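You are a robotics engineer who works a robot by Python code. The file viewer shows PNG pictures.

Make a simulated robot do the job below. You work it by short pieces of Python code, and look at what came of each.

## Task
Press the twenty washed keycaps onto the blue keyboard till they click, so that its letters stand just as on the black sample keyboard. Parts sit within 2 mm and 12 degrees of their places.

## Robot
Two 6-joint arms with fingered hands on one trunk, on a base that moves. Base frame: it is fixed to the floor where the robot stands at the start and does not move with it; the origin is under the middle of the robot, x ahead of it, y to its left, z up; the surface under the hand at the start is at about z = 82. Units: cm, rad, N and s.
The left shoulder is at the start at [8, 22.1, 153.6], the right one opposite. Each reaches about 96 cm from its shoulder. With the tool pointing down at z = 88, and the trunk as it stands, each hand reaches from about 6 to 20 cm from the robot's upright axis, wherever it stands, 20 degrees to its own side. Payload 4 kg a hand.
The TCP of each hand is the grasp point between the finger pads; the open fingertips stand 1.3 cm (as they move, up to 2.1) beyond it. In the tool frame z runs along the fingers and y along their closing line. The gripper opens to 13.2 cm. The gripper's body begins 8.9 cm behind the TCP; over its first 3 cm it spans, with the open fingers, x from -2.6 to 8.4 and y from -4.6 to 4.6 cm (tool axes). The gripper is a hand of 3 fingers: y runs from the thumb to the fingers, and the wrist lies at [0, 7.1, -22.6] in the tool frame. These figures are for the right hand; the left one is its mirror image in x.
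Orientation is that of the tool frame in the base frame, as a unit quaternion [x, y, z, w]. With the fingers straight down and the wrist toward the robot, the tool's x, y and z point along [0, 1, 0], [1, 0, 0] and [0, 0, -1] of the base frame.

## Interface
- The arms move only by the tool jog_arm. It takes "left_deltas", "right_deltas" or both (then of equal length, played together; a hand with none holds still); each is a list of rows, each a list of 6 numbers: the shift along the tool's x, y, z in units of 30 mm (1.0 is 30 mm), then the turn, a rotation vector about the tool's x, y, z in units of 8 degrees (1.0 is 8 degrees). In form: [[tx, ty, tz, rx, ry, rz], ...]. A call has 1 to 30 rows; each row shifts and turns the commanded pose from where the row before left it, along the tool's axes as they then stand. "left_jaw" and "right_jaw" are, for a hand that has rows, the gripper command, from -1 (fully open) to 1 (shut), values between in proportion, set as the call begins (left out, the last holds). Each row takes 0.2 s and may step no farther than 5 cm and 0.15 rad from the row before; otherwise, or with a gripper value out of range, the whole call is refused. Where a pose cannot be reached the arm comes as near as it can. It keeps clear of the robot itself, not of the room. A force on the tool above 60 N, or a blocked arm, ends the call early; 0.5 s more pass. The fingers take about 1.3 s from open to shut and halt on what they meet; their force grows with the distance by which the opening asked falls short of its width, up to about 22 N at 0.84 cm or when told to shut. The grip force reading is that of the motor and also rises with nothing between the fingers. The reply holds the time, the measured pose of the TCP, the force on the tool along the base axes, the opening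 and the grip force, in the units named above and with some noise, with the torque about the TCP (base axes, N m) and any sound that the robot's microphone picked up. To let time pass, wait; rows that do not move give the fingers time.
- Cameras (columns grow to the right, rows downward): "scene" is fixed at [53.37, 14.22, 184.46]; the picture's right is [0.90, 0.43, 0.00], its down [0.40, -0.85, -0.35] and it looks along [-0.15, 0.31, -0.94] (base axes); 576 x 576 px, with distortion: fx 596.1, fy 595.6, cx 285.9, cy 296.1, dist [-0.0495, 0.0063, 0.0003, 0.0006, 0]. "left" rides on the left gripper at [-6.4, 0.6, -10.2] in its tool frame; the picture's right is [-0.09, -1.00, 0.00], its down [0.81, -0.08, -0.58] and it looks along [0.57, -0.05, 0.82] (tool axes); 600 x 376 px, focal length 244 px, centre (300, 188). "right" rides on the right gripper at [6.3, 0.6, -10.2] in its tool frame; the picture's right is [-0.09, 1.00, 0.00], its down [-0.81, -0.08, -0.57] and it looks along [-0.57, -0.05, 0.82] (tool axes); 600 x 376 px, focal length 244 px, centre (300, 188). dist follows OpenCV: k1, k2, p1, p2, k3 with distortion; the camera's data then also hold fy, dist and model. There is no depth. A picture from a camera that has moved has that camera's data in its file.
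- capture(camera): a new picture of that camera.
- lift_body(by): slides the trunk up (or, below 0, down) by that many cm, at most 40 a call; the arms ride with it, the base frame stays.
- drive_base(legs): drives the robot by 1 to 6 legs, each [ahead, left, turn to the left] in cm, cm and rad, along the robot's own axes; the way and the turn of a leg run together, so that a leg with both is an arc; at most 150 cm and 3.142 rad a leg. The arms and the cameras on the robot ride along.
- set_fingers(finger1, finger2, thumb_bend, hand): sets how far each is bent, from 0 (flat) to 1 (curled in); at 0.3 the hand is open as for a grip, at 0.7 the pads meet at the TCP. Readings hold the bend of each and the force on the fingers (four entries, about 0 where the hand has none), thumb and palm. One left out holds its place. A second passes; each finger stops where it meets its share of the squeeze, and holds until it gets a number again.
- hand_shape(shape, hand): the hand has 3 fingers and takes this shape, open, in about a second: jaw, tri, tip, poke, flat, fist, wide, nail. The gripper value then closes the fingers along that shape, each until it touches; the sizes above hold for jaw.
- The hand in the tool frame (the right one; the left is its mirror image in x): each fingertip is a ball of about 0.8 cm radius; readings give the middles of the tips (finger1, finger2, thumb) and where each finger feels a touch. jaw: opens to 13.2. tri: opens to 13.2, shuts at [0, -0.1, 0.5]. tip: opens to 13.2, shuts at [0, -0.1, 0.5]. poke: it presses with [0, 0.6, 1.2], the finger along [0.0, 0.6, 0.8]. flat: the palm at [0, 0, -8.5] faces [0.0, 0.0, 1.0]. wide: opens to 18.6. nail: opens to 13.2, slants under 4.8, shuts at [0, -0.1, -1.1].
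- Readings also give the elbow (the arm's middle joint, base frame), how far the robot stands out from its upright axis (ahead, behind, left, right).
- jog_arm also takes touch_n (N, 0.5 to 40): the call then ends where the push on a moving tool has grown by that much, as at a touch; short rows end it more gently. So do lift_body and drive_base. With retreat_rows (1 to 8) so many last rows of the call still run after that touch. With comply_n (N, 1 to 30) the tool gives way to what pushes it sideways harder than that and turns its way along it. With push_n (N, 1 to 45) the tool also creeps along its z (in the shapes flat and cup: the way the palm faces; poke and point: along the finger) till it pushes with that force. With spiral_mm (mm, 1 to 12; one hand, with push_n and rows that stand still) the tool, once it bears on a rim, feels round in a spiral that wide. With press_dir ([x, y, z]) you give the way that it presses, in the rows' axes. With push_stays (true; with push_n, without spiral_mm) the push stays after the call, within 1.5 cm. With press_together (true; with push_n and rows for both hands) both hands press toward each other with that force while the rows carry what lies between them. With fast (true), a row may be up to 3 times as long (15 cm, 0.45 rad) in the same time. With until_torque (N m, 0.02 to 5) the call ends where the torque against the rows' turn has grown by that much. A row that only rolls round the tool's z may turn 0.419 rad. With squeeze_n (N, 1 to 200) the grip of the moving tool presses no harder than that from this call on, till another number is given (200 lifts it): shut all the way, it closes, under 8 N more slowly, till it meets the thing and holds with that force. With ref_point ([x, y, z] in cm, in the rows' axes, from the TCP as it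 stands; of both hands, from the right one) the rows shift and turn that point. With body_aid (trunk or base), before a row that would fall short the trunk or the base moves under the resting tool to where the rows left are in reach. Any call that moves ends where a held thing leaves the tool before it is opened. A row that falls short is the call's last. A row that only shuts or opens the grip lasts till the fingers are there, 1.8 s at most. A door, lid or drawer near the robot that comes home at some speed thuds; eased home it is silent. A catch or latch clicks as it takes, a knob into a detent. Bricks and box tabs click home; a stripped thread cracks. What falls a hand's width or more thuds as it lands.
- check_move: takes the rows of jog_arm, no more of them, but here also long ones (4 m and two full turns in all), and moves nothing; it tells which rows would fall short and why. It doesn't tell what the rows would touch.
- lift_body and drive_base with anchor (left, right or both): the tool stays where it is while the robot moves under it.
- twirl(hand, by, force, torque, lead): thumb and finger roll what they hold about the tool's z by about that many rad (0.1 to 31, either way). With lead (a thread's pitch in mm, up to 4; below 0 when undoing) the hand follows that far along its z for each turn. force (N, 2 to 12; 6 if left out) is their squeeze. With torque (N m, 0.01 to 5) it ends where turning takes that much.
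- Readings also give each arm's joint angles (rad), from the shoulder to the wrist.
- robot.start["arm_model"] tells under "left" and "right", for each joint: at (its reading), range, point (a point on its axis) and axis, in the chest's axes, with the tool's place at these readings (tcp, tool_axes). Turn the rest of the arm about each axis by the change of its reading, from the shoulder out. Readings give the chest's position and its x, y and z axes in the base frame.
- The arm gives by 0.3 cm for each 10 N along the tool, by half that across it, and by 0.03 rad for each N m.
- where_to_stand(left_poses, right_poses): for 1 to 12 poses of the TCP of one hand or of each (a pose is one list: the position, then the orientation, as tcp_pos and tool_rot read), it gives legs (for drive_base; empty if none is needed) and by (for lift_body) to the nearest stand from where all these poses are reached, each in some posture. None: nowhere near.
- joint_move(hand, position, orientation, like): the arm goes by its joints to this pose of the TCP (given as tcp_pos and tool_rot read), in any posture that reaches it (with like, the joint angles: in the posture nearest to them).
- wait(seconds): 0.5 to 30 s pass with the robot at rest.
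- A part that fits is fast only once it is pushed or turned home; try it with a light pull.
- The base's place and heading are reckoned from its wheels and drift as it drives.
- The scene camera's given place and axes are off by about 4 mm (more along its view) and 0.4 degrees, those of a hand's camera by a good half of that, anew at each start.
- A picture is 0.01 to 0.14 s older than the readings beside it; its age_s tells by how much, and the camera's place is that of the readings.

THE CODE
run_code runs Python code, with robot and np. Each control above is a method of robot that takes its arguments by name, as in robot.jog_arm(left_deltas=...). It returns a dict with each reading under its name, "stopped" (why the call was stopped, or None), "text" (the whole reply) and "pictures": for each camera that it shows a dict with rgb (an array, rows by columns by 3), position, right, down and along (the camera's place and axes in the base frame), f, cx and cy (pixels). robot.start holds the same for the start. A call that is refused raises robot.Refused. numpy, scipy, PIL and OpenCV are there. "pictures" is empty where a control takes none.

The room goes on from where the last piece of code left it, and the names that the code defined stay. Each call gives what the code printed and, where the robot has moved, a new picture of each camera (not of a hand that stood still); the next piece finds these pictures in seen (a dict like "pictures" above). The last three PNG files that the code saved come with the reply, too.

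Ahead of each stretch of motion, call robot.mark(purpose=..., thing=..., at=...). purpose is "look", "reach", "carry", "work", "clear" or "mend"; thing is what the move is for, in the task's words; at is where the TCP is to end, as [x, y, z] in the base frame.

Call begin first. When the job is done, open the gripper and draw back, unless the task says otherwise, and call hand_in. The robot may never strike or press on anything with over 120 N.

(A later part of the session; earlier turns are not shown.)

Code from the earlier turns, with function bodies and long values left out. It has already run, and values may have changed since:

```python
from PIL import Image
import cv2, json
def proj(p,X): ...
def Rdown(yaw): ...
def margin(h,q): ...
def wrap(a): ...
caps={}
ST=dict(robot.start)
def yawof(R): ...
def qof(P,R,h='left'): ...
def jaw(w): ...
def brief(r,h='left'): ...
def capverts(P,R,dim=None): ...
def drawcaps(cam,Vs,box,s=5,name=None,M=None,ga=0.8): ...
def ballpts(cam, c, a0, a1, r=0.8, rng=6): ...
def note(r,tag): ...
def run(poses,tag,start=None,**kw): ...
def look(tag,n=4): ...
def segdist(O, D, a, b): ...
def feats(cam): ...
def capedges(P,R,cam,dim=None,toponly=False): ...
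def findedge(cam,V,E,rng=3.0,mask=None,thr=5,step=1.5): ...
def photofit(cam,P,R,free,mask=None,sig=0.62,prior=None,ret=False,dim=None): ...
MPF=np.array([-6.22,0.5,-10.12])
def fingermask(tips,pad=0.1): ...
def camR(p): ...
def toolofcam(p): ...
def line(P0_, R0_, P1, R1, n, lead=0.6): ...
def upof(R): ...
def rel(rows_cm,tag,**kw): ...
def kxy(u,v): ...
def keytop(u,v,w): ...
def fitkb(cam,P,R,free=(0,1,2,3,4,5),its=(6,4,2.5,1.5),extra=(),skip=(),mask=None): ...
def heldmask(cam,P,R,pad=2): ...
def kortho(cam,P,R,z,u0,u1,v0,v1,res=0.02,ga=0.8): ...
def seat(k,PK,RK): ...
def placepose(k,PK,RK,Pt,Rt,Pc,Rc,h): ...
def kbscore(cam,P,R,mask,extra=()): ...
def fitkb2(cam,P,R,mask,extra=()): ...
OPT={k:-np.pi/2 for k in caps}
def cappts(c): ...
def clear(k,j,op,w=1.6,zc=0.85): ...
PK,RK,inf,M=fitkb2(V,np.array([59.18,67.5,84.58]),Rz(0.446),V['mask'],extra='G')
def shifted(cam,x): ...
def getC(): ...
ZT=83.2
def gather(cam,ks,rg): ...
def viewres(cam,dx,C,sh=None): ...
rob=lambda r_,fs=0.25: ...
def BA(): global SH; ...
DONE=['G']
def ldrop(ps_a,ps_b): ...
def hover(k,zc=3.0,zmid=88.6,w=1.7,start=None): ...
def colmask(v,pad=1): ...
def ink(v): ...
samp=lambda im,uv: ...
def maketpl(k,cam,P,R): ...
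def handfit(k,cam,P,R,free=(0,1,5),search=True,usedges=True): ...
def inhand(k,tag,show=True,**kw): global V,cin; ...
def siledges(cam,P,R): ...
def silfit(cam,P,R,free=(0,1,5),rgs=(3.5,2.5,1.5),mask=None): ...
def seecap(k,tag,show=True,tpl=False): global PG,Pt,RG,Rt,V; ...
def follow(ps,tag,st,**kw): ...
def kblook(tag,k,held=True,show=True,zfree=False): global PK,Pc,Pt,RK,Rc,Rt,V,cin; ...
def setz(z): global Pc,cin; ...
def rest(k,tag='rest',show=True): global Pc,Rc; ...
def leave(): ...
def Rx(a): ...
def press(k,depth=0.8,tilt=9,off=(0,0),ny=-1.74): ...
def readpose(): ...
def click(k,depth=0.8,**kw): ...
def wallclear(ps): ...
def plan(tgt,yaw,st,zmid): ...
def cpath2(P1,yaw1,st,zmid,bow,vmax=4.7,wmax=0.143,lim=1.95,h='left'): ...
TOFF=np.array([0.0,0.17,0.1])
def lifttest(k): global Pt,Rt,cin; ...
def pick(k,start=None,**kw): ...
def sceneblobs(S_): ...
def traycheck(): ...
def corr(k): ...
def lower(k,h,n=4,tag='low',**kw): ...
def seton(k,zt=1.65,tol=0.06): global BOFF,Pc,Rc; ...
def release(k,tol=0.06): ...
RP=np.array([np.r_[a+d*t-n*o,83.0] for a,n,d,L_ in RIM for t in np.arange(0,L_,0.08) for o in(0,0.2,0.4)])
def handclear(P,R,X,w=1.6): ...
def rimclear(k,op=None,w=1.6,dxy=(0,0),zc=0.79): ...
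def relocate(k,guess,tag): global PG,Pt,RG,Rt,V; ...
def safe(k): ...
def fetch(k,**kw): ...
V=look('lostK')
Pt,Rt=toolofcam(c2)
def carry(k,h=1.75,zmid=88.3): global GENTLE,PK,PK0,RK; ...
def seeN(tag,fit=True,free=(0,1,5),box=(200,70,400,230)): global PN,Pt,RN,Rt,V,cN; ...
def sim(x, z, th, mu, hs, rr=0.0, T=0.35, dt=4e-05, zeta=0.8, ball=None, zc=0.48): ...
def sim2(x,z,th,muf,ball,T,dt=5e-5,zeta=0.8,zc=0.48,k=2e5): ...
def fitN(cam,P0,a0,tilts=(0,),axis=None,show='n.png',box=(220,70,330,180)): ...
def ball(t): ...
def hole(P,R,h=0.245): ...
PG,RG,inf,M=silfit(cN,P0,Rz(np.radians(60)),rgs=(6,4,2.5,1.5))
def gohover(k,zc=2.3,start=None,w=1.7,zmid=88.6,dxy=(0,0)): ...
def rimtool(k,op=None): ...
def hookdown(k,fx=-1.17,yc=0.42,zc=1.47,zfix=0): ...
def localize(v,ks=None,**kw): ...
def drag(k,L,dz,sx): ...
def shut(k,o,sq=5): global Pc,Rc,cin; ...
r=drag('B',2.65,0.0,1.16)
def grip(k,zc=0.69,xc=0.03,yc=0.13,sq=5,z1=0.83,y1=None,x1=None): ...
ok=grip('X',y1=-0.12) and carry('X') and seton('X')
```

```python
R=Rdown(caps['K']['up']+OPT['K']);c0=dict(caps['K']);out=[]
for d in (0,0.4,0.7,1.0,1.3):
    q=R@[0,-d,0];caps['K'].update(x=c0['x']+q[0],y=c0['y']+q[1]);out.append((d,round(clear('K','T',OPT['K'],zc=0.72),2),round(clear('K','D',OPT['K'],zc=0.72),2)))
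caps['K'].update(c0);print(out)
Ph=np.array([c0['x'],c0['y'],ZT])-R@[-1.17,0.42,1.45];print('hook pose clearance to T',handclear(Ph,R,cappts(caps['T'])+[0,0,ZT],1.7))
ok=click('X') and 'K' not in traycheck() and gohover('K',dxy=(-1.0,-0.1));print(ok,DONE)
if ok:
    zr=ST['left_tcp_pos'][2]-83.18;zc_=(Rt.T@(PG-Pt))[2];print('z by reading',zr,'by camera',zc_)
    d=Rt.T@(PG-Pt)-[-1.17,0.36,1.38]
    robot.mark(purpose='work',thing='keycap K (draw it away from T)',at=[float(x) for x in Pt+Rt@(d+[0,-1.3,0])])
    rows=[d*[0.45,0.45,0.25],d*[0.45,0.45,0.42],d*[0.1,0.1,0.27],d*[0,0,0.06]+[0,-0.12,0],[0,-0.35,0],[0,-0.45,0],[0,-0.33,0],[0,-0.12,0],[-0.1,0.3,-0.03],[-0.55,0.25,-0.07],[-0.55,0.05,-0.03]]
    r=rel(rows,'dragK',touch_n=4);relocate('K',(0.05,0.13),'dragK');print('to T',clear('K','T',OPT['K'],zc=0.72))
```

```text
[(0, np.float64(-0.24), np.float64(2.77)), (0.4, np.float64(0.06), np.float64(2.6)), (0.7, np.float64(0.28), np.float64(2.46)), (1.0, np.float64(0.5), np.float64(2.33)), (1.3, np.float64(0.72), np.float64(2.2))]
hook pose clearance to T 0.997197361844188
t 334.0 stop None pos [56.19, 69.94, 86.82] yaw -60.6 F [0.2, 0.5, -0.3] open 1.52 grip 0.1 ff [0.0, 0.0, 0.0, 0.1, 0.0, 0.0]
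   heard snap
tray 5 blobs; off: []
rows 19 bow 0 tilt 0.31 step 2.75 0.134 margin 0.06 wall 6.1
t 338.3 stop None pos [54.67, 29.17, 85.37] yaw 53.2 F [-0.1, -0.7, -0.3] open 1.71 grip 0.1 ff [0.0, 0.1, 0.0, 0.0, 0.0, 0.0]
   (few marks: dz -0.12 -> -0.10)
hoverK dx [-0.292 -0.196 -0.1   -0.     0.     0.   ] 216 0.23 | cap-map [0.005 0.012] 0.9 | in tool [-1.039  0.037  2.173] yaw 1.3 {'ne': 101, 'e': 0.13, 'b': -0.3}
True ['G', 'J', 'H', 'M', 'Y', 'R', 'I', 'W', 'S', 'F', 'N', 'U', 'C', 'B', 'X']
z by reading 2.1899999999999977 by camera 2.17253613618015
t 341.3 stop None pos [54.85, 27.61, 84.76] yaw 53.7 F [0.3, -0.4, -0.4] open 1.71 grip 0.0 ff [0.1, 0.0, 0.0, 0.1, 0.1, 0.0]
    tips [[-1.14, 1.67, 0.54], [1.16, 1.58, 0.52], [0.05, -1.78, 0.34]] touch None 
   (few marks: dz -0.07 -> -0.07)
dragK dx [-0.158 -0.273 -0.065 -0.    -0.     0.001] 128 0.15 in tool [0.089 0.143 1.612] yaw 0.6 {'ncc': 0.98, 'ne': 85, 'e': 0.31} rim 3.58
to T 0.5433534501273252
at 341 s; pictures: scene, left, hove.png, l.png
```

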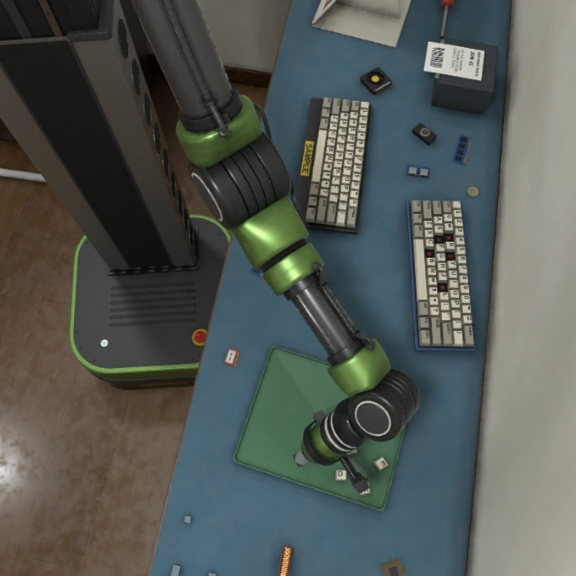

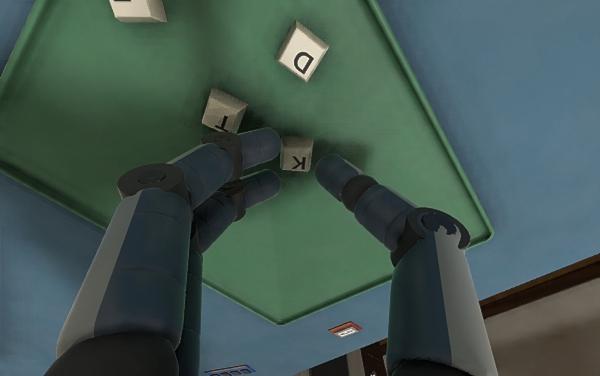

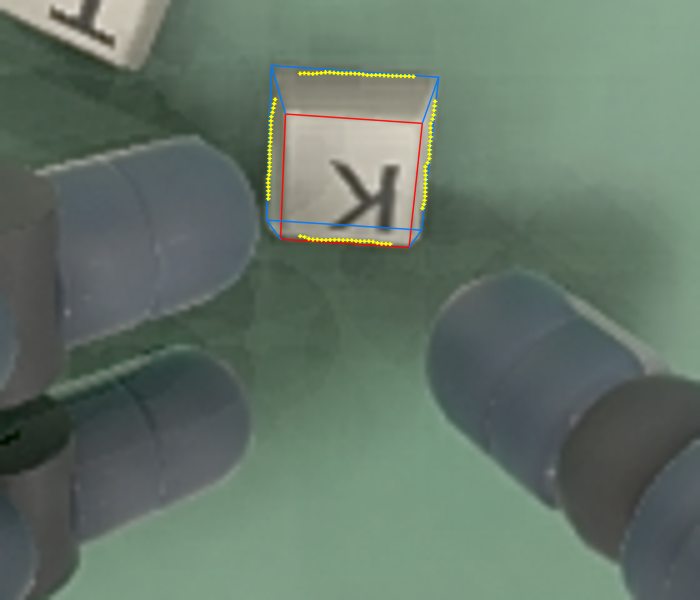

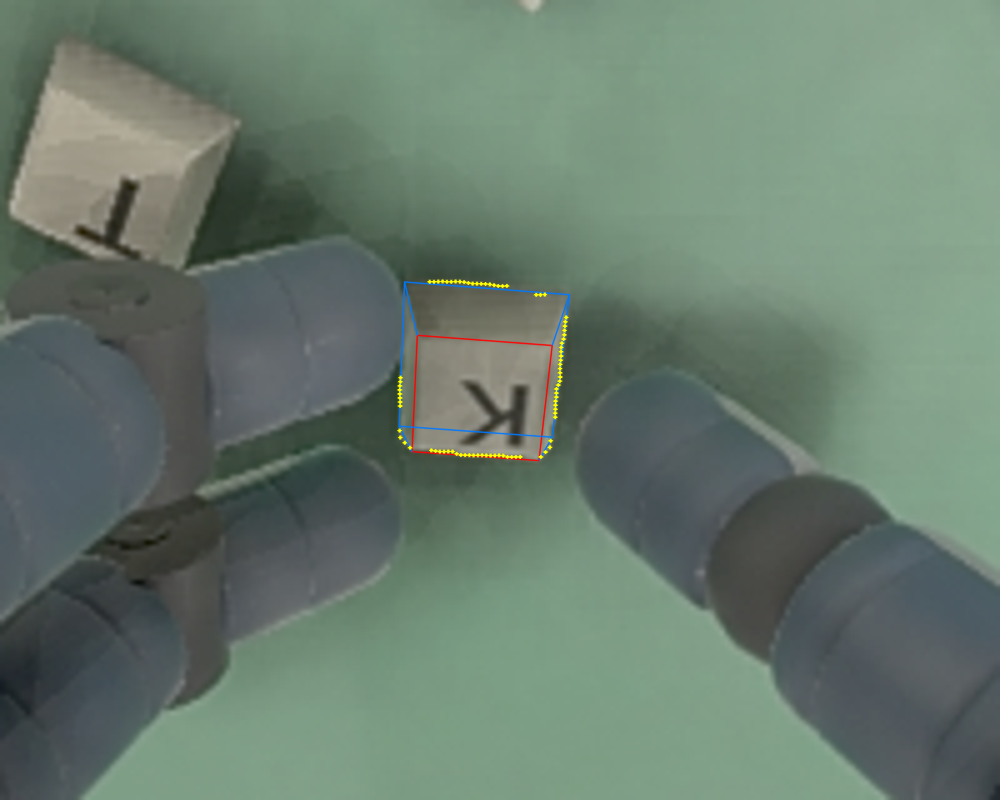

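```python
release.__defaults__=(0.07,);seton.__defaults__=(1.65,0.07)
ok=grip('K',zc=0.68) and carry('K') and seton('K');print(ok)
```

```text
t 343.2 stop None pos [54.75, 27.77, 83.95] yaw 54.1 F [-0.3, 0.4, 0.3] open 1.71 grip 0.0 ff [0.0, 0.0, 0.1, 0.0, 0.0, 0.0]
   (few marks: dz -0.14 -> -0.10)
downK dx [-0.201 -0.229 -0.104 -0.    -0.     0.   ] 179 0.19 | cap-map [-0.017  0.005] -0.2 | in tool [-0.021  0.031  0.802] yaw -0.0 {'ncc': 0.96, 'ne': 104, 'e': 0.21}
t 343.9 stop None pos [54.76, 27.73, 83.93] yaw 54.1 F [0.2, -0.2, 1.1] open 0.57 grip 2.0 ff [0.8, 1.0, 0.0, 0.0, 0.7, 0.0]
    tips [[-1.17, 1.27, 0.57], [1.15, 0.85, 0.63], [-0.01, -1.57, 0.5]] touch [[-0.98, 0.58, 0.79], [0.49, 0.82, 0.78], [-0.07, -0.75, 0.65]] 
   (few marks: dz -0.11 -> -0.09)
gripK dx [-0.187 -0.222 -0.085 -0.    -0.     0.   ] 151 0.19 | cap-map [ 0.005 -0.031] -9.3 | in tool [-0.031  0.033  0.787] yaw -9.1 {'ncc': 0.97, 'ne': 53, 'e': 0.4}
   cin [-0.047  0.035  0.76 ]
False
at 344 s; pictures: scene, left, grip.png
```

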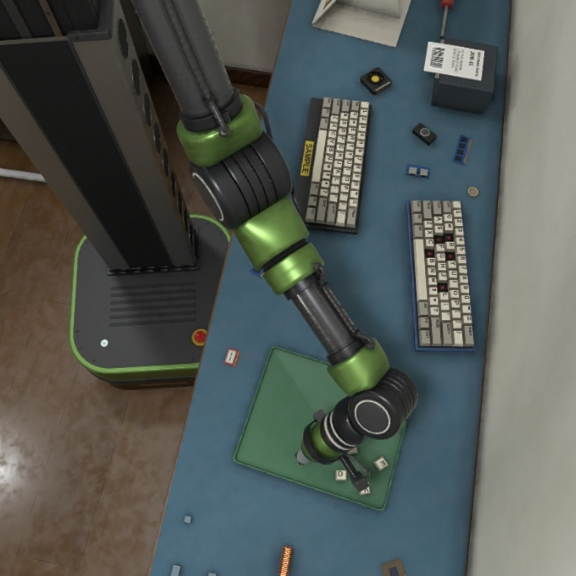

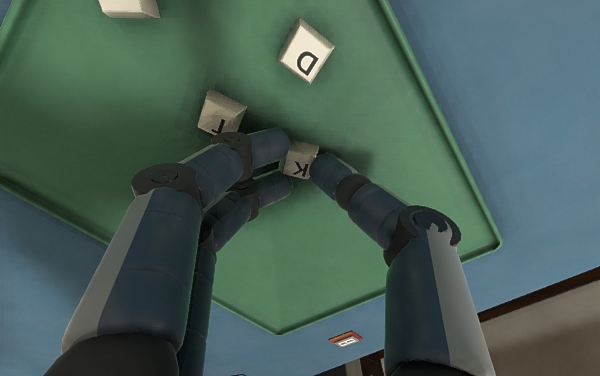

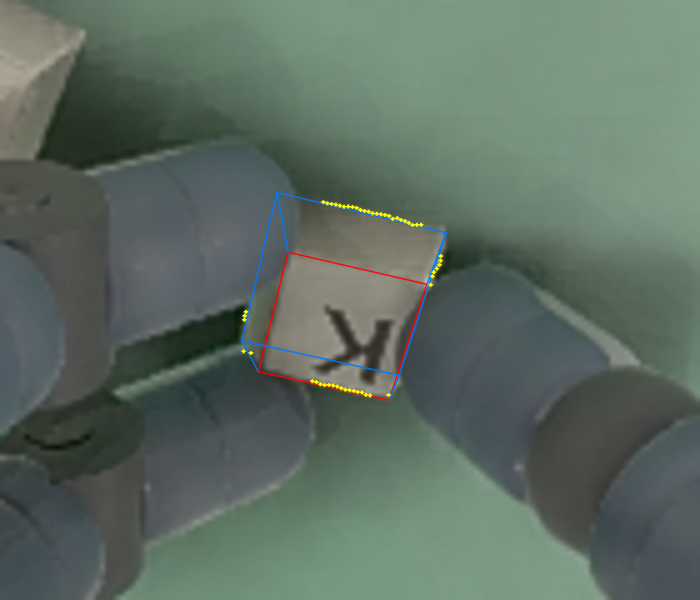

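```python
caps['K'].update(x=PG[0],y=PG[1],up=upof(RG))
robot.mark(purpose='mend',thing='keycap K (grip it anew)',at=[float(x) for x in Pt])
r=rel([[0,0,-0.05],[-0.03,-0.03,-0.05,0,0,2],[-0.04,-0.05,0,0,0,4],[0,0,0,0,0,2]],'reopenK',left_jaw=jaw(1.7))
relocate('K',(0.05,0.13),'reopenK')
```

```text
t 346.0 stop None pos [54.73, 27.51, 83.92] yaw 46.1 F [0.2, -0.6, 0.6] open 1.53 grip 0.1 ff [0.0, 0.1, 0.0, 0.0, 0.0, 0.0]
    tips [[-1.19, 1.79, 0.6], [1.19, 1.75, 0.69], [-0.04, -1.74, 0.49]] touch None 
   (few marks: dz -0.05 -> -0.05)
reopenK dx [-0.311 -0.276 -0.051 -0.     0.001 -0.001] 253 0.22 in tool [-0.082  0.162  0.741] yaw -6.0 {'ncc': 0.97, 'ne': 103, 'e': 0.22} rim 4.04
at 346 s; pictures: scene, left, l.png
```

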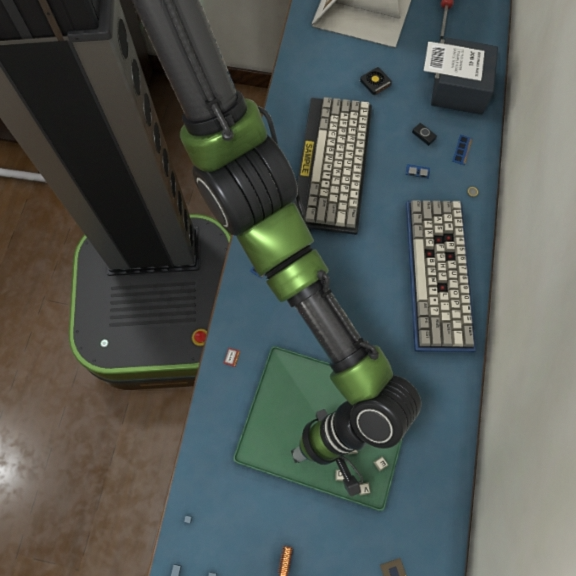

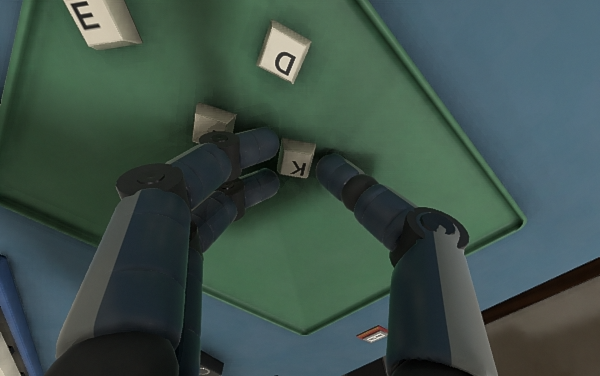

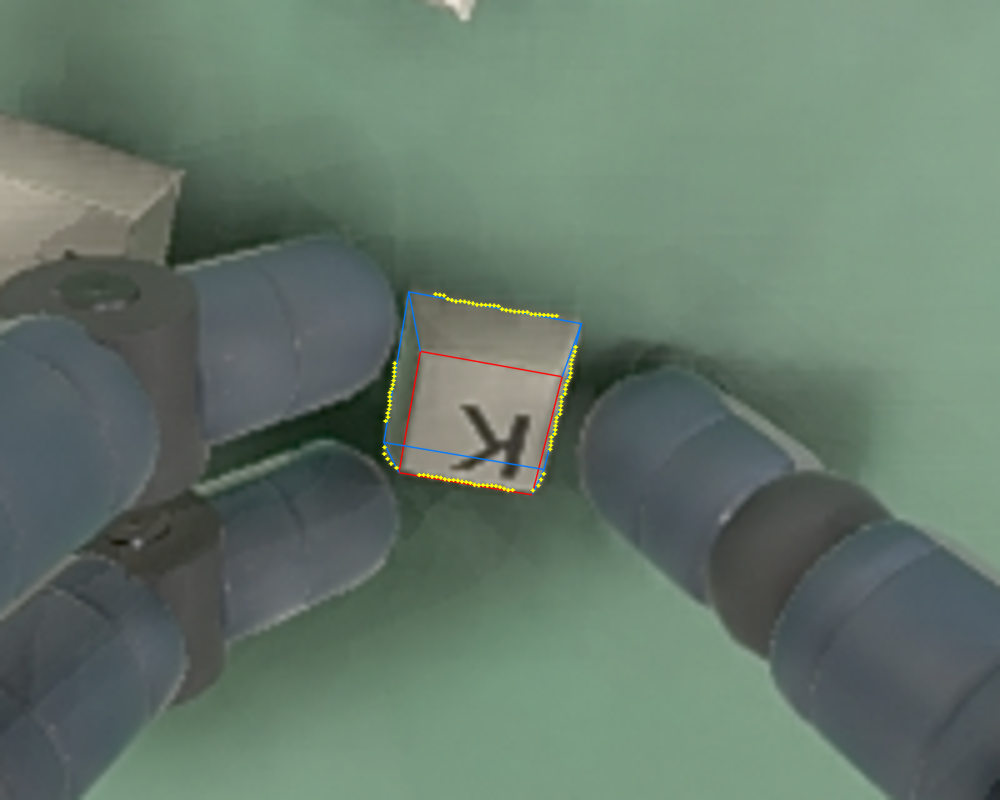

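```python
r=rel([[-0.06,0.01,0,0,0,3],[-0.06,0.01,0,0,0,3]],'alignK')
relocate('K',(0.04,0.14),'alignK');o=Rt.T@(PG-Pt);a=np.degrees(wrap(upof(RG)+OPT['K']-yawof(Rt)))
ok=abs(o[0]-0.04)<0.06 and abs(a)<3
if ok: ok=shut('K',[o[0]-0.04,0,0.1]);print(ok,ST['left_finger forces'])
```

```text
t 346.9 stop None pos [54.88, 27.48, 84.08] yaw 40.1 F [-0.9, 0.1, -0.8] open 1.81 grip 0.0 ff [0.1, 0.1, 0.1, 0.0, 0.0, 0.0]
    tips [[-1.2, 1.7, 0.52], [1.16, 1.68, 0.51], [0.0, -1.75, 0.42]] touch None 
   (few marks: dz 0.04 -> 0.01)
alignK dx [-0.305 -0.203  0.006  0.     0.    -0.001] 220 0.2 in tool [0.078 0.094 0.835] yaw 0.0 {'ncc': 0.97, 'ne': 101, 'e': 0.19} rim 4.05
t 347.6 stop None pos [54.9, 27.48, 83.99] yaw 40.1 F [0.3, 0.1, 0.1] open 1.06 grip 4.9 ff [1.1, 0.5, 0.0, 0.1, 1.0, 0.1]
    tips [[-1.12, 1.41, 0.63], [1.25, 1.44, 0.5], [0.12, -1.34, 0.42]] touch [[-0.76, 0.82, 0.74], [0.71, 0.93, 0.77], [-0.06, -0.58, 0.63]] 
gripK dx [-0.19  -0.213 -0.072 -0.001  0.003 -0.003] 276 0.24 | cap-map [-0.011  0.011] -2.1 | in tool [0.074 0.111 0.764] yaw -1.9 {'ncc': 0.97, 'ne': 64, 'e': 0.21}
   cin [0.067 0.111 0.752]
True [1.1, 0.5, 0.0, 0.1, 1.0, 0.1]
at 348 s; pictures: scene, left, l.png, grip.png
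```

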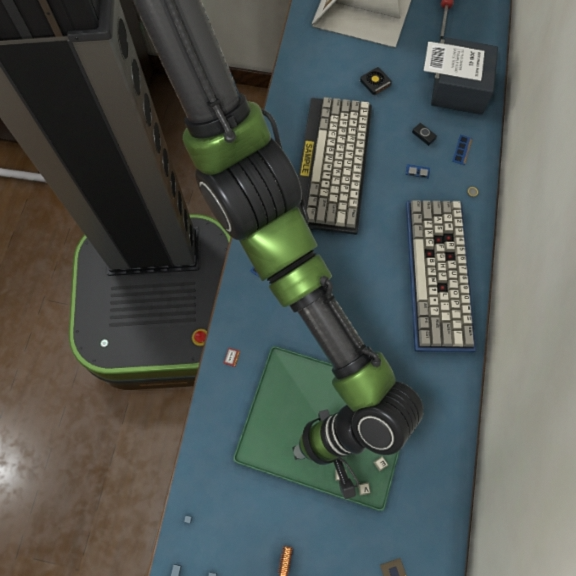

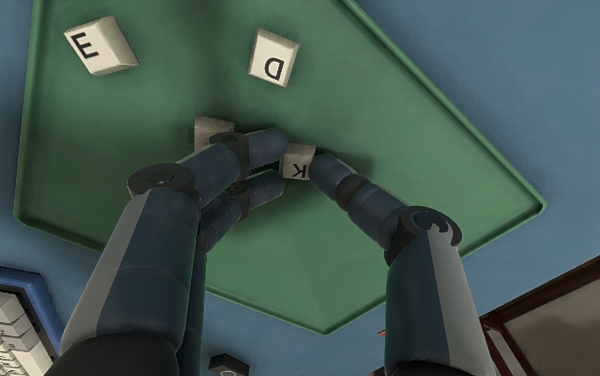

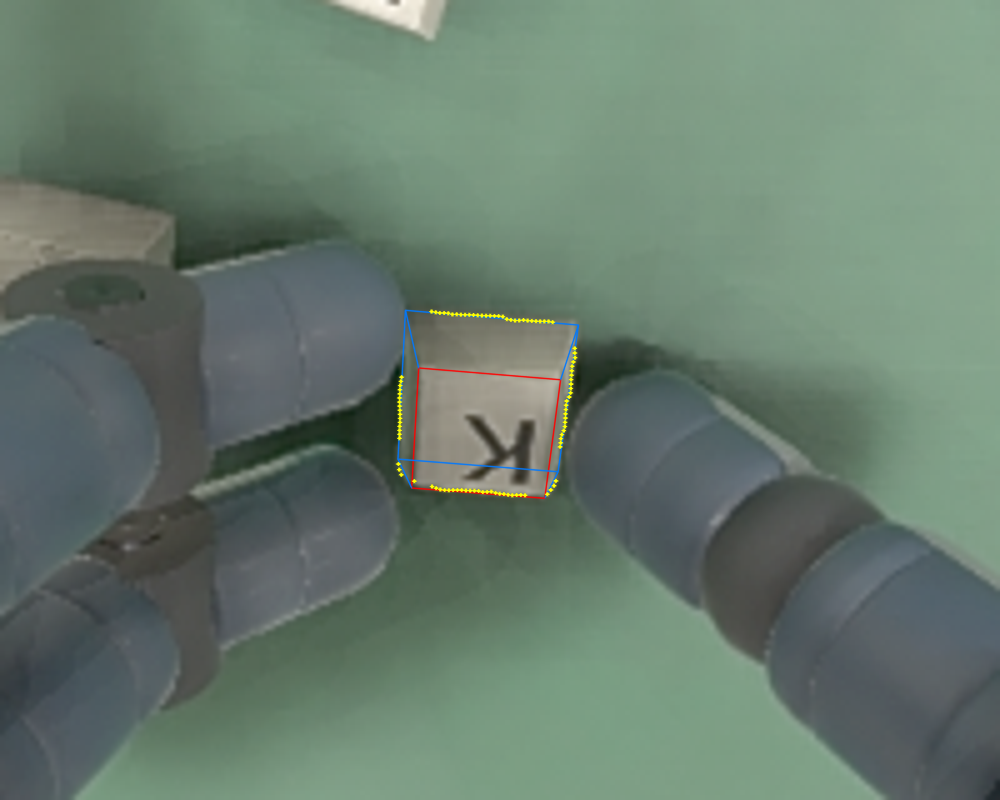

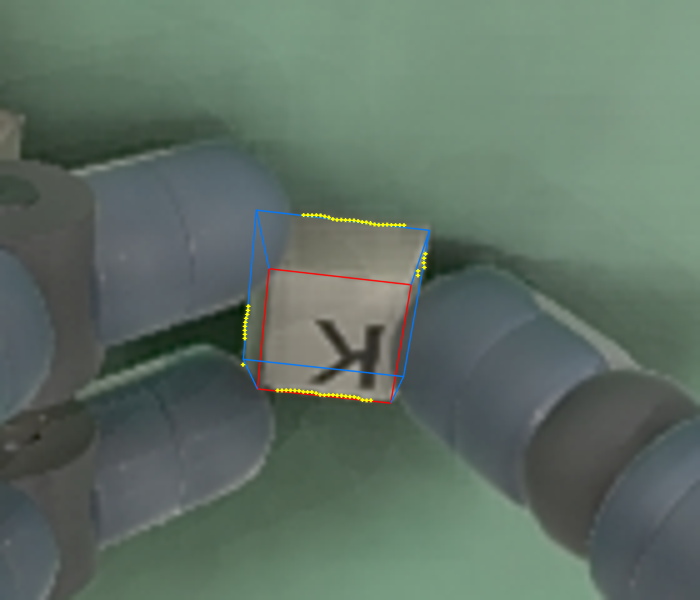

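```python
r=robot.capture(camera='left');print([k for k in r.keys()]);print(r.get('left_finger forces'),r.get('left_opening'),r.get('left_fingertips'),r.get('clock'))
seecap('K','grip2K',tpl=True)
```

```text
['stopped', 'text', 'taken', 'pictures']
None None None None
grip2K dx [-0.19  -0.213 -0.073 -0.001  0.003 -0.003] 275 0.25 | cap-map [-0.011  0.011] -2.0 | in tool [0.074 0.111 0.764] yaw -1.9 {'ncc': 0.97, 'ne': 63, 'e': 0.21}
at 348 s; pictures: grip.png
```

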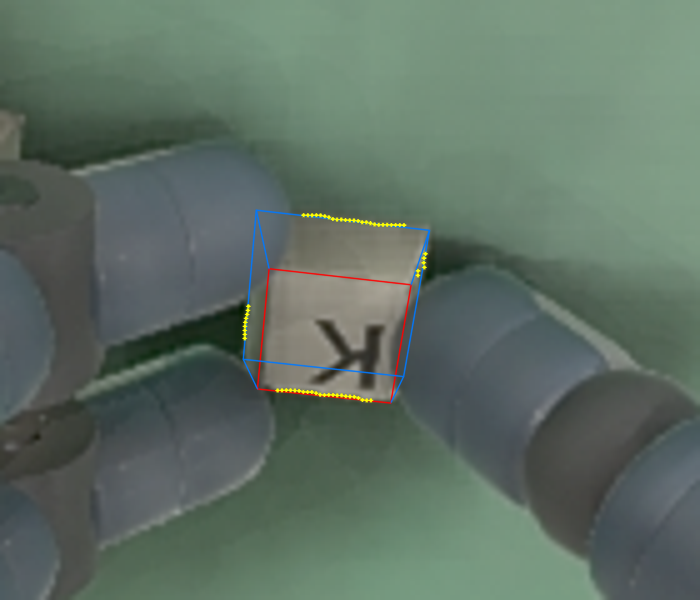

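```python
r=note(robot.wait(seconds=0.5),'waitK');brief(r);print(r['left_fingertips'],r.get('left_touch'))
seecap('K','grip3K',tpl=True);c=Rt.T@(PG-Pt);d=c-MPF;cin=c+d*0.65*(0.745-c[2])/d[2],Rt.T@RG
ff=r['left_finger forces'];ok=min(ff[0],ff[1])>1.2 and ff[4]>3 and r['left_opening']>0.7
ok=ok and carry('K') and seton('K');print(ok)
```

```text
t 348.1 stop None pos [54.88, 27.47, 83.95] yaw 40.1 F [-0.4, 0.1, 1.1] open 1.06 grip 5.3 ff [2.2, 1.9, 0.0, 0.1, 3.6, 0.1]
[[-1.19, 1.28, 0.48], [1.24, 1.33, 0.52], [0.04, -1.3, 0.42]] [[-0.75, 0.8, 0.69], [0.74, 0.92, 0.69], [0.02, -0.54, 0.58]]
grip3K dx [-0.193 -0.21  -0.09  -0.001  0.003 -0.003] 271 0.25 | cap-map [-0.013  0.014] -1.5 | in tool [0.071 0.131 0.71 ] yaw -1.4 {'ncc': 0.97, 'ne': 57, 'e': 0.26}
rows 18 bow 0 tilt 0.26 step 2.72 0.141 margin 0.06 wall 2.5
t 352.3 stop None pos [61.33, 62.59, 86.69] yaw -63.2 F [0.9, -0.3, -0.6] open 1.03 grip 4.6 ff [1.7, 1.5, 0.1, 0.0, 2.9, 0.0]
overK kb [59.153 67.522 84.691] 0.4472 [0. 0. 1.] {'n': 1147, 'med': 0.156, 'bias': -0.16} | tool to seat [-0.29   0.25   2.092] axis [ 0.    -0.009 -1.   ]
   cap in tool [0.028 0.176 0.733] moved [-0.057  0.045  0.   ] | to seat [-0.258  0.068  1.36 ] yaw -2.4 {'ncc': 0.96, 'ne': 49, 'e': 0.96}
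   6dof [-0.108  0.18   0.471] [ 0.143  0.033 -0.989] yaw -4.2 {'ncc': 0.96, 'ne': 56, 'e': 0.17}
t 353.3 stop None pos [61.64, 62.48, 86.24] yaw -60.8 F [-0.7, -0.7, 0.4] open 1.03 grip 5.2 ff [1.8, 1.4, 0.0, 0.0, 2.9, 0.0]
lowK kb [59.124 67.459 84.583] 0.447 [ 0.001 -0.     1.   ] {'n': 1193, 'med': 0.156, 'bias': -0.15} | tool to seat [-0.021  0.11   1.743] axis [-0. -0. -1.]
   cap in tool [-0.015  0.181  0.673] moved [-0.007  0.003  0.   ] | to seat [-0.025 -0.071  1.071] yaw 0.3 {'ncc': 0.96, 'ne': 54, 'e': 0.9}
t 354.5 stop None pos [61.65, 62.48, 86.24] yaw -60.8 F [-0.4, 0.4, -0.5] open 1.6 grip 0.1 ff [0.0, 0.0, 0.0, 0.1, 0.1, 0.1]
    tips [[-1.12, 1.6, 0.46], [1.17, 1.53, 0.49], [0.01, -1.64, 0.42]] touch None 
restK kb [59.125 67.462 84.591] 0.447 [ 0.001 -0.     1.   ] {'n': 1212, 'med': 0.163, 'bias': -0.15} | tool to seat [-0.011  0.102  1.749] axis [ 0.    -0.001 -1.   ]
   rests at [0.022 0.007 0.17 ] yaw 1.6 {'ncc': 0.98, 'ne': 56, 'e': 0.61} height if centred 0.21 | tilt fit [0.038 0.016 0.17 ] [0.101 0.023 0.995] {'ncc': 0.98, 'ne': 64, 'e': 0.35}
True
at 355 s; pictures: scene, left, grip.png, rel.png, l.png
```

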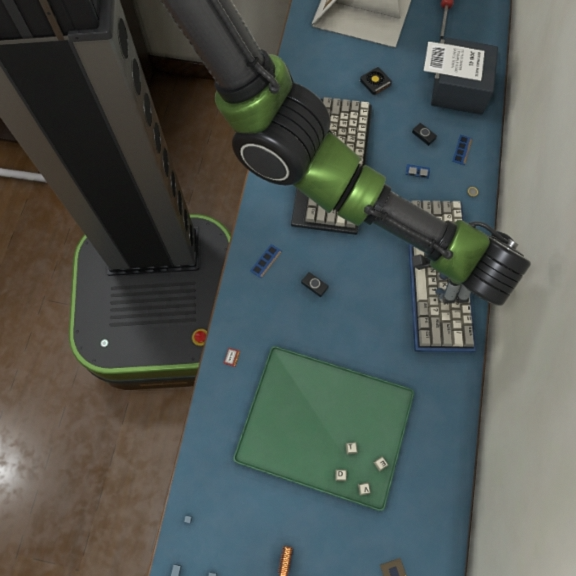

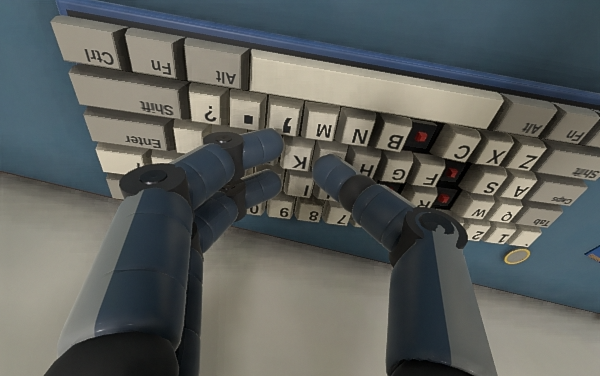

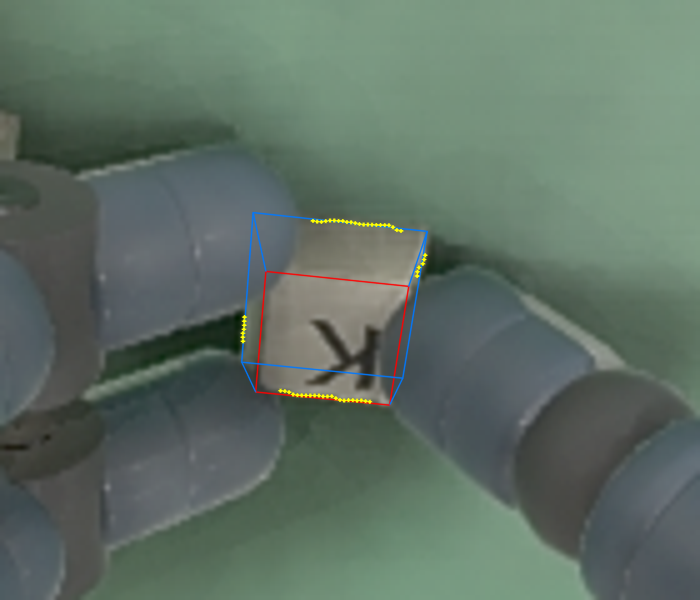

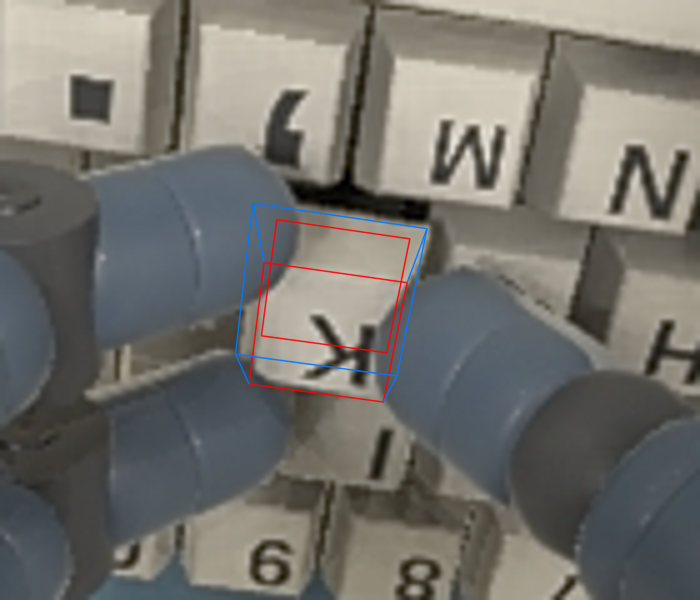

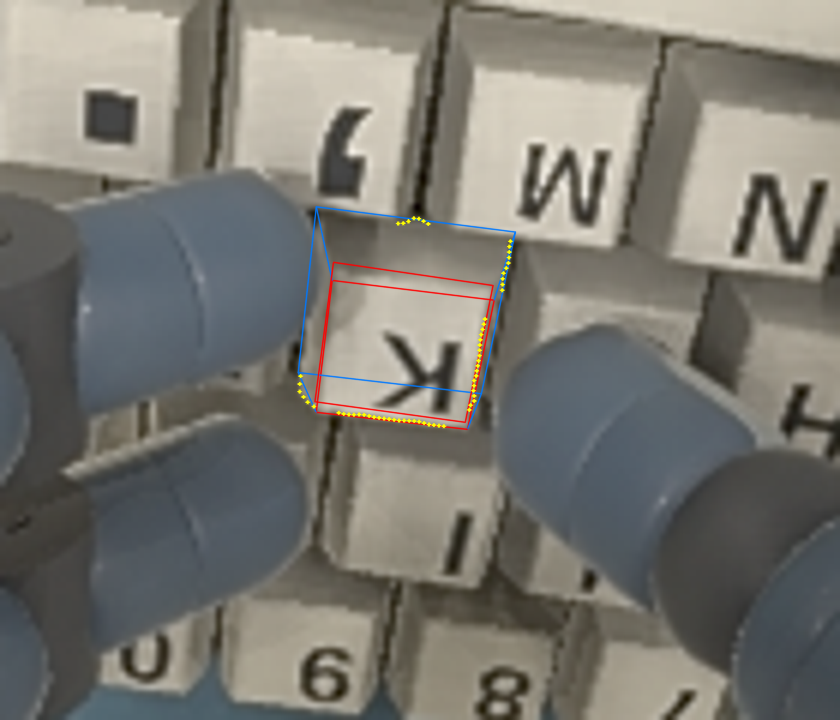

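```python
print(ST.get('trunk'),[ (k,v) for k,v in ST.items() if 'chest' in k or 'trunk' in k])
def mg(P,R):
    q=qof(P,R);return -1 if q is None else round(float(margin('left',q)),2)
for h in (5.5,6.0,6.5,7.0):
    H=np.array([0,0,h]);out=[]
    for k in 'TDEV':
        c=caps[k];R=Rdown(c['up']+OPT[k]);P=np.array([c['x'],c['y'],ZT])+H;Rk=Rdown(upof(RK)+OPT[k]+0.07);S_=seat(k,PK,RK)+H
        out.append((k,[mg(P+[0,0,z],R) for z in (0.6,2.5)],[mg(S_+[0,0,z],Rk) for z in (1.6,2.6)],mg(S_+[0,0,2]+Rk@[0,1.6,0],Rk@Rx(-np.radians(9)))))
    print(h,out)
c=caps['V'];R=Rdown(c['up']+OPT['V']);print('V push pose',[mg(np.array([c['x'],c['y'],ZT+1.45+h])-R@[-2.5,1.5,0],R) for h in (5.5,6,6.5,7)],'thumb push',[mg(np.array([c['x'],c['y'],ZT+1.45+h])-R@[-1.3,-1.9,0],R) for h in (5.5,6,6.5,7)])
```

```text
None [('trunk travel left (down, up)', [-78.9, 5.1]), ('chest position', [-7.28, 52.11, 153.62]), ('chest axes', [[0.5051, -0.8631, -0.0008], [0.8631, 0.5051, -0.0011], [0.0013, -0.0001, 1.0]])]
5.5 [('T', [0.26, 0.2], [0.21, 0.19], 0.24), ('D', [0.36, 0.28], [0.22, 0.2], 0.25), ('E', [0.6, 0.53], [0.25, 0.22], 0.27), ('V', [0.72, 0.74], [0.17, 0.14], 0.2)]
6.0 [('T', [0.25, 0.19], [0.2, 0.18], 0.23), ('D', [0.34, 0.26], [0.21, 0.18], 0.23), ('E', [0.58, 0.52], [0.23, 0.21], 0.26), ('V', [0.75, 0.73], [0.16, 0.13], 0.19)]
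6.5 [('T', [0.23, 0.17], [0.19, 0.16], 0.22), ('D', [0.31, 0.24], [0.2, 0.17], 0.22), ('E', [0.56, 0.5], [0.22, 0.2], 0.24), ('V', [0.77, 0.71], [0.14, 0.12], 0.18)]
7.0 [('T', [0.21, 0.16], [0.18, 0.15], 0.2), ('D', [0.29, 0.22], [0.18, 0.16], 0.21), ('E', [0.55, 0.49], [0.21, 0.19], 0.23), ('V', [0.75, 0.7], [0.13, 0.11], 0.16)]
V push pose [0.49, 0.53, 0.58, 0.61] thumb push [0.71, 0.74, 0.74, 0.72]
at 355 s; pictures: none, as the robot has not moved
```

```python
ok=click('K') and 'T' not in traycheck() and safe('T')
if ok:
    c=caps['T'];yaw=c['up']+OPT['T'];tgt=np.array([c['x'],c['y'],ZT+2.6+6.0])+TOFF-Rdown(yaw)@[0.05,0.13,0]
    st=readpose();ps=plan(tgt,yaw,st,91.0)
    robot.mark(purpose='reach',thing='keycap T',at=[float(x) for x in tgt-[0,0,7.8]])
    ok=follow(ps,'highT',st,left_jaw=jaw(1.7))
if ok:
    r=note(robot.lift_body(by=-6.0),'trunk');brief(r);print(r['chest position'],r['right_tcp_pos']);seecap('T','hoverT')
print(ok,DONE)
```

```text
t 357.7 stop None pos [62.34, 61.23, 86.9] yaw -60.7 F [-0.7, 0.6, 0.4] open 1.55 grip 0.1 ff [0.1, 0.1, 0.1, 0.1, 0.0, 0.1]
   heard snap
tray 4 blobs; off: []
T pick clearance 1.34
rows 16 bow 0 tilt 0.35 step 2.74 0.140 margin 0.06 wall 2.8
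t 361.6 stop None pos [58.88, 29.77, 91.76] yaw 31.7 F [0.3, -0.1, 0.4] open 1.65 grip 0.0 ff [0.0, 0.0, 0.0, 0.1, 0.0, 0.0]
t 362.8 stop None pos [59.01, 29.68, 85.83] yaw 31.7 F [-0.2, 0.4, -0.2] open 1.65 grip 0.1 ff [0.0, 0.0, 0.0, 0.1, 0.0, 0.0]
[-7.31, 52.05, 147.61] [-20.07, 13.79, 92.06]
   (few marks: dz -0.13 -> -0.11)
hoverT dx [-0.246 -0.258 -0.106 -0.     0.    -0.001] 206 0.2 | cap-map [0.026 0.019] -0.0 | in tool [ 0.099 -0.125  2.668] yaw -0.1 {'ne': 99, 'e': 0.13, 'b': -0.1}
True ['G', 'J', 'H', 'M', 'Y', 'R', 'I', 'W', 'S', 'F', 'N', 'U', 'C', 'B', 'X', 'K']
at 363 s; pictures: scene, right, left, hove.png
```

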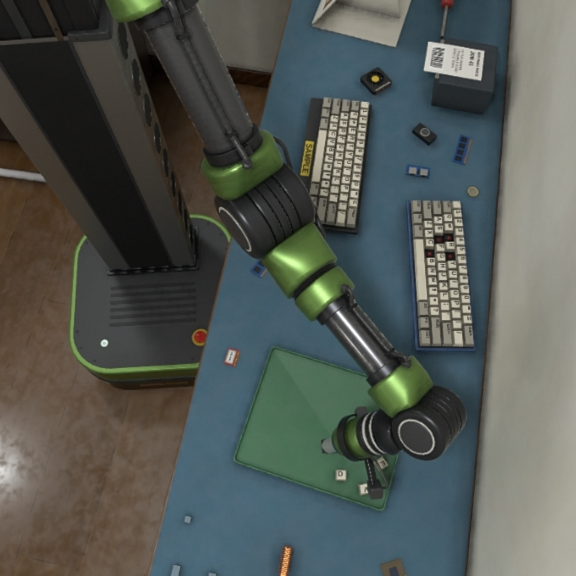

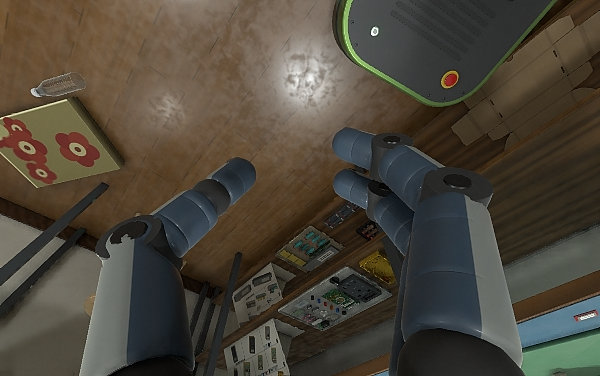

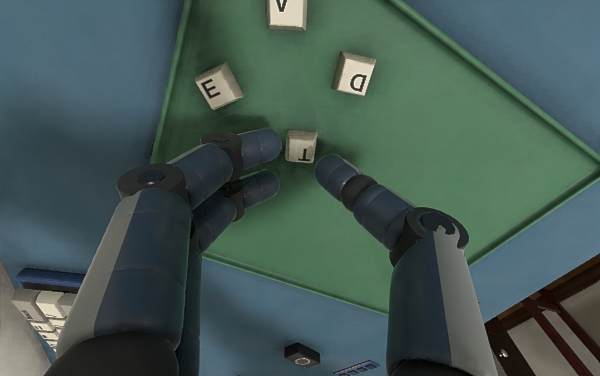

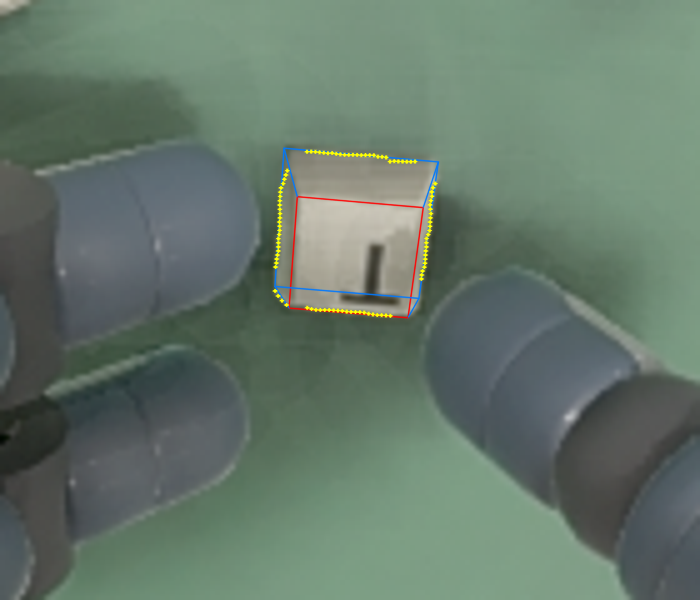

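```python
def shut(k,o,sq=5):
    global cin
    r=rel([list(o)],'grip'+k,left_jaw=1.0,squeeze_n=sq)
    if r['left_finger forces'][4]<3: r=note(robot.wait(seconds=0.5),'wait'+k);brief(r)
    seecap(k,'grip'+k,tpl=True);c=Rt.T@(PG-Pt);z=c[2];d=c-MPF;c=c+d*0.65*(0.745-z)/d[2];cin=c,Rt.T@RG;print('   cin',c)
    ff=r['left_finger forces']
    return r['left_opening']>0.7 and z<0.86 and min(ff[0],ff[1])>1.1 and abs(wrap(upof(RG)+OPT[k]-yawof(Rt)))<0.1
ok=grip('T',zc=0.69,xc=0.04) and carry('T') and seton('T');print(ok)
```

```text
t 364.0 stop None pos [58.65, 29.7, 84.1] yaw 31.7 F [0.0, 0.0, -0.8] open 1.65 grip 0.1 ff [0.0, 0.0, 0.0, 0.0, 0.0, 0.1]
   (few marks: dz -0.05 -> -0.06)
downT dx [-0.15  -0.135 -0.058  0.    -0.    -0.   ] 224 0.21 | cap-map [0.039 0.014] -0.5 | in tool [-0.012  0.179  0.803] yaw -0.4 {'ncc': 0.95, 'ne': 99, 'e': 0.25}
t 364.7 stop None pos [58.68, 29.57, 83.96] yaw 31.7 F [0.2, -0.5, 0.7] open 0.8 grip 4.6 ff [1.9, 1.1, 0.1, 0.0, 3.4, 0.1]
    tips [[-1.17, 1.32, 0.51], [1.19, 1.2, 0.57], [-0.01, -1.32, 0.41]] touch [[-0.81, 0.78, 0.74], [0.65, 0.88, 0.78], [0.08, -0.55, 0.68]] 
   (few marks: dz -0.15 -> -0.12)
gripT dx [-0.272 -0.168 -0.121 -0.001 -0.    -0.   ] 206 0.24 | cap-map [0.026 0.044] -3.1 | in tool [0.017 0.093 0.766] yaw -3.2 {'ncc': 0.97, 'ne': 56, 'e': 0.24}
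   cin [0.009 0.093 0.752]
False
at 365 s; pictures: scene, left, grip.png
```

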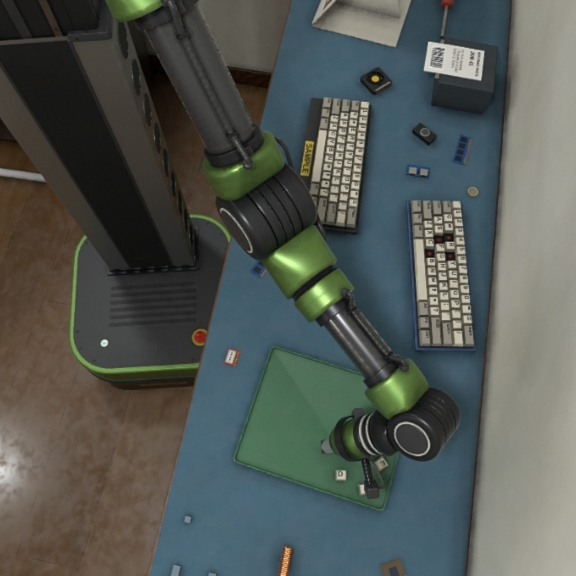

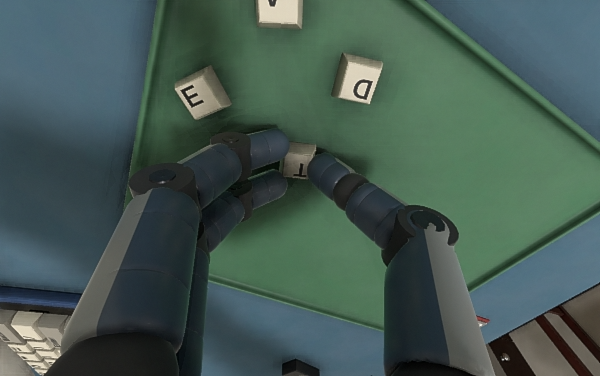

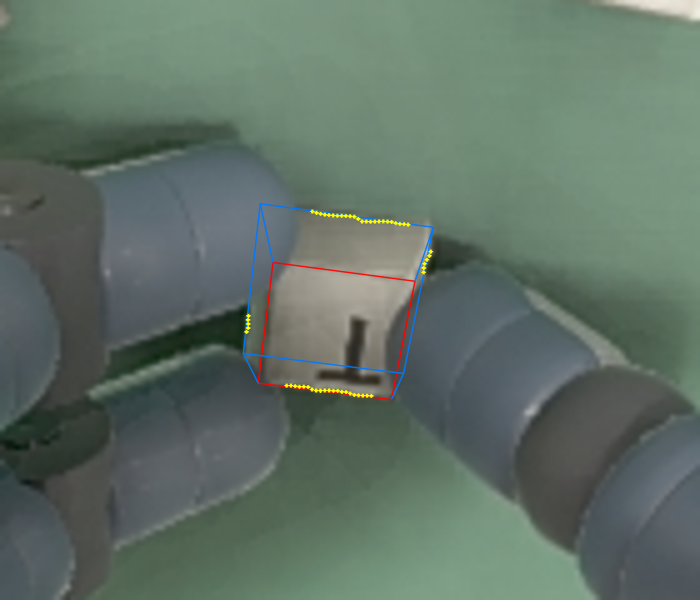

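```python
ok=carry('T') and seton('T');print(ok)
```

```text
rows 19 bow 0 tilt 0.46 step 3.13 0.141 margin 0.06 wall 1.4
t 369.2 stop None pos [60.49, 69.13, 86.89] yaw -61.3 F [-0.8, -0.9, -0.4] open 0.8 grip 5.2 ff [2.3, 2.4, 0.1, 0.0, 4.1, 0.1]
overT kb [59.286 67.478 84.563] 0.4474 [ 0.001 -0.001  1.   ] {'n': 1533, 'med': 0.151, 'bias': -0.17} | tool to seat [-0.268  0.25   2.359] axis [ 0.006 -0.007 -1.   ]
   cap in tool [-0.05   0.207  0.753] moved [-0.06   0.114  0.   ] | to seat [-0.302  0.036  1.607] yaw -5.2 {'ncc': 0.92, 'ne': 50, 'e': 0.49}
   6dof [-0.147  0.232  0.529] [ 0.084  0.096 -0.992] yaw -4.4 {'ncc': 0.96, 'ne': 52, 'e': 0.14}
t 370.3 stop None pos [60.75, 69.11, 86.14] yaw -57.4 F [0.6, -0.4, -0.5] open 0.73 grip 4.9 ff [2.5, 2.3, 0.1, 0.0, 4.4, 0.0]
lowT kb [59.202 67.495 84.646] 0.4456 [-0.    -0.001  1.   ] {'n': 1579, 'med': 0.152, 'bias': -0.15} | tool to seat [0.099 0.144 1.727] axis [ 0.004  0.003 -1.   ]
   cap in tool [-0.093  0.138  0.693] moved [-0.008 -0.07   0.   ] | to seat [ 0.027 -0.002  1.034] yaw 0.2 {'ncc': 0.94, 'ne': 50, 'e': 0.18}
t 371.4 stop None pos [60.74, 69.1, 86.14] yaw -57.4 F [-0.2, 0.1, 0.2] open 1.46 grip 0.2 ff [0.0, 0.1, 0.0, 0.0, 0.0, 0.0]
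    tips [[-1.21, 1.55, 0.46], [1.2, 1.47, 0.43], [-0.06, -1.73, 0.48]] touch None 
restT kb [59.201 67.488 84.648] 0.4456 [-0.    -0.001  1.   ] {'n': 1564, 'med': 0.157, 'bias': -0.15} | tool to seat [0.088 0.142 1.723] axis [ 0.004  0.003 -1.   ]
   rests at [-0.042 -0.023  0.17 ] yaw -3.9 {'ncc': 0.96, 'ne': 58, 'e': 0.28} height if centred 0.08 | tilt fit [-0.034 -0.019  0.17 ] [ 0.021 -0.017  1.   ] {'ncc': 0.97, 'ne': 63, 'e': 0.24}
True
at 371 s; pictures: scene, left, rel.png, l.png
```

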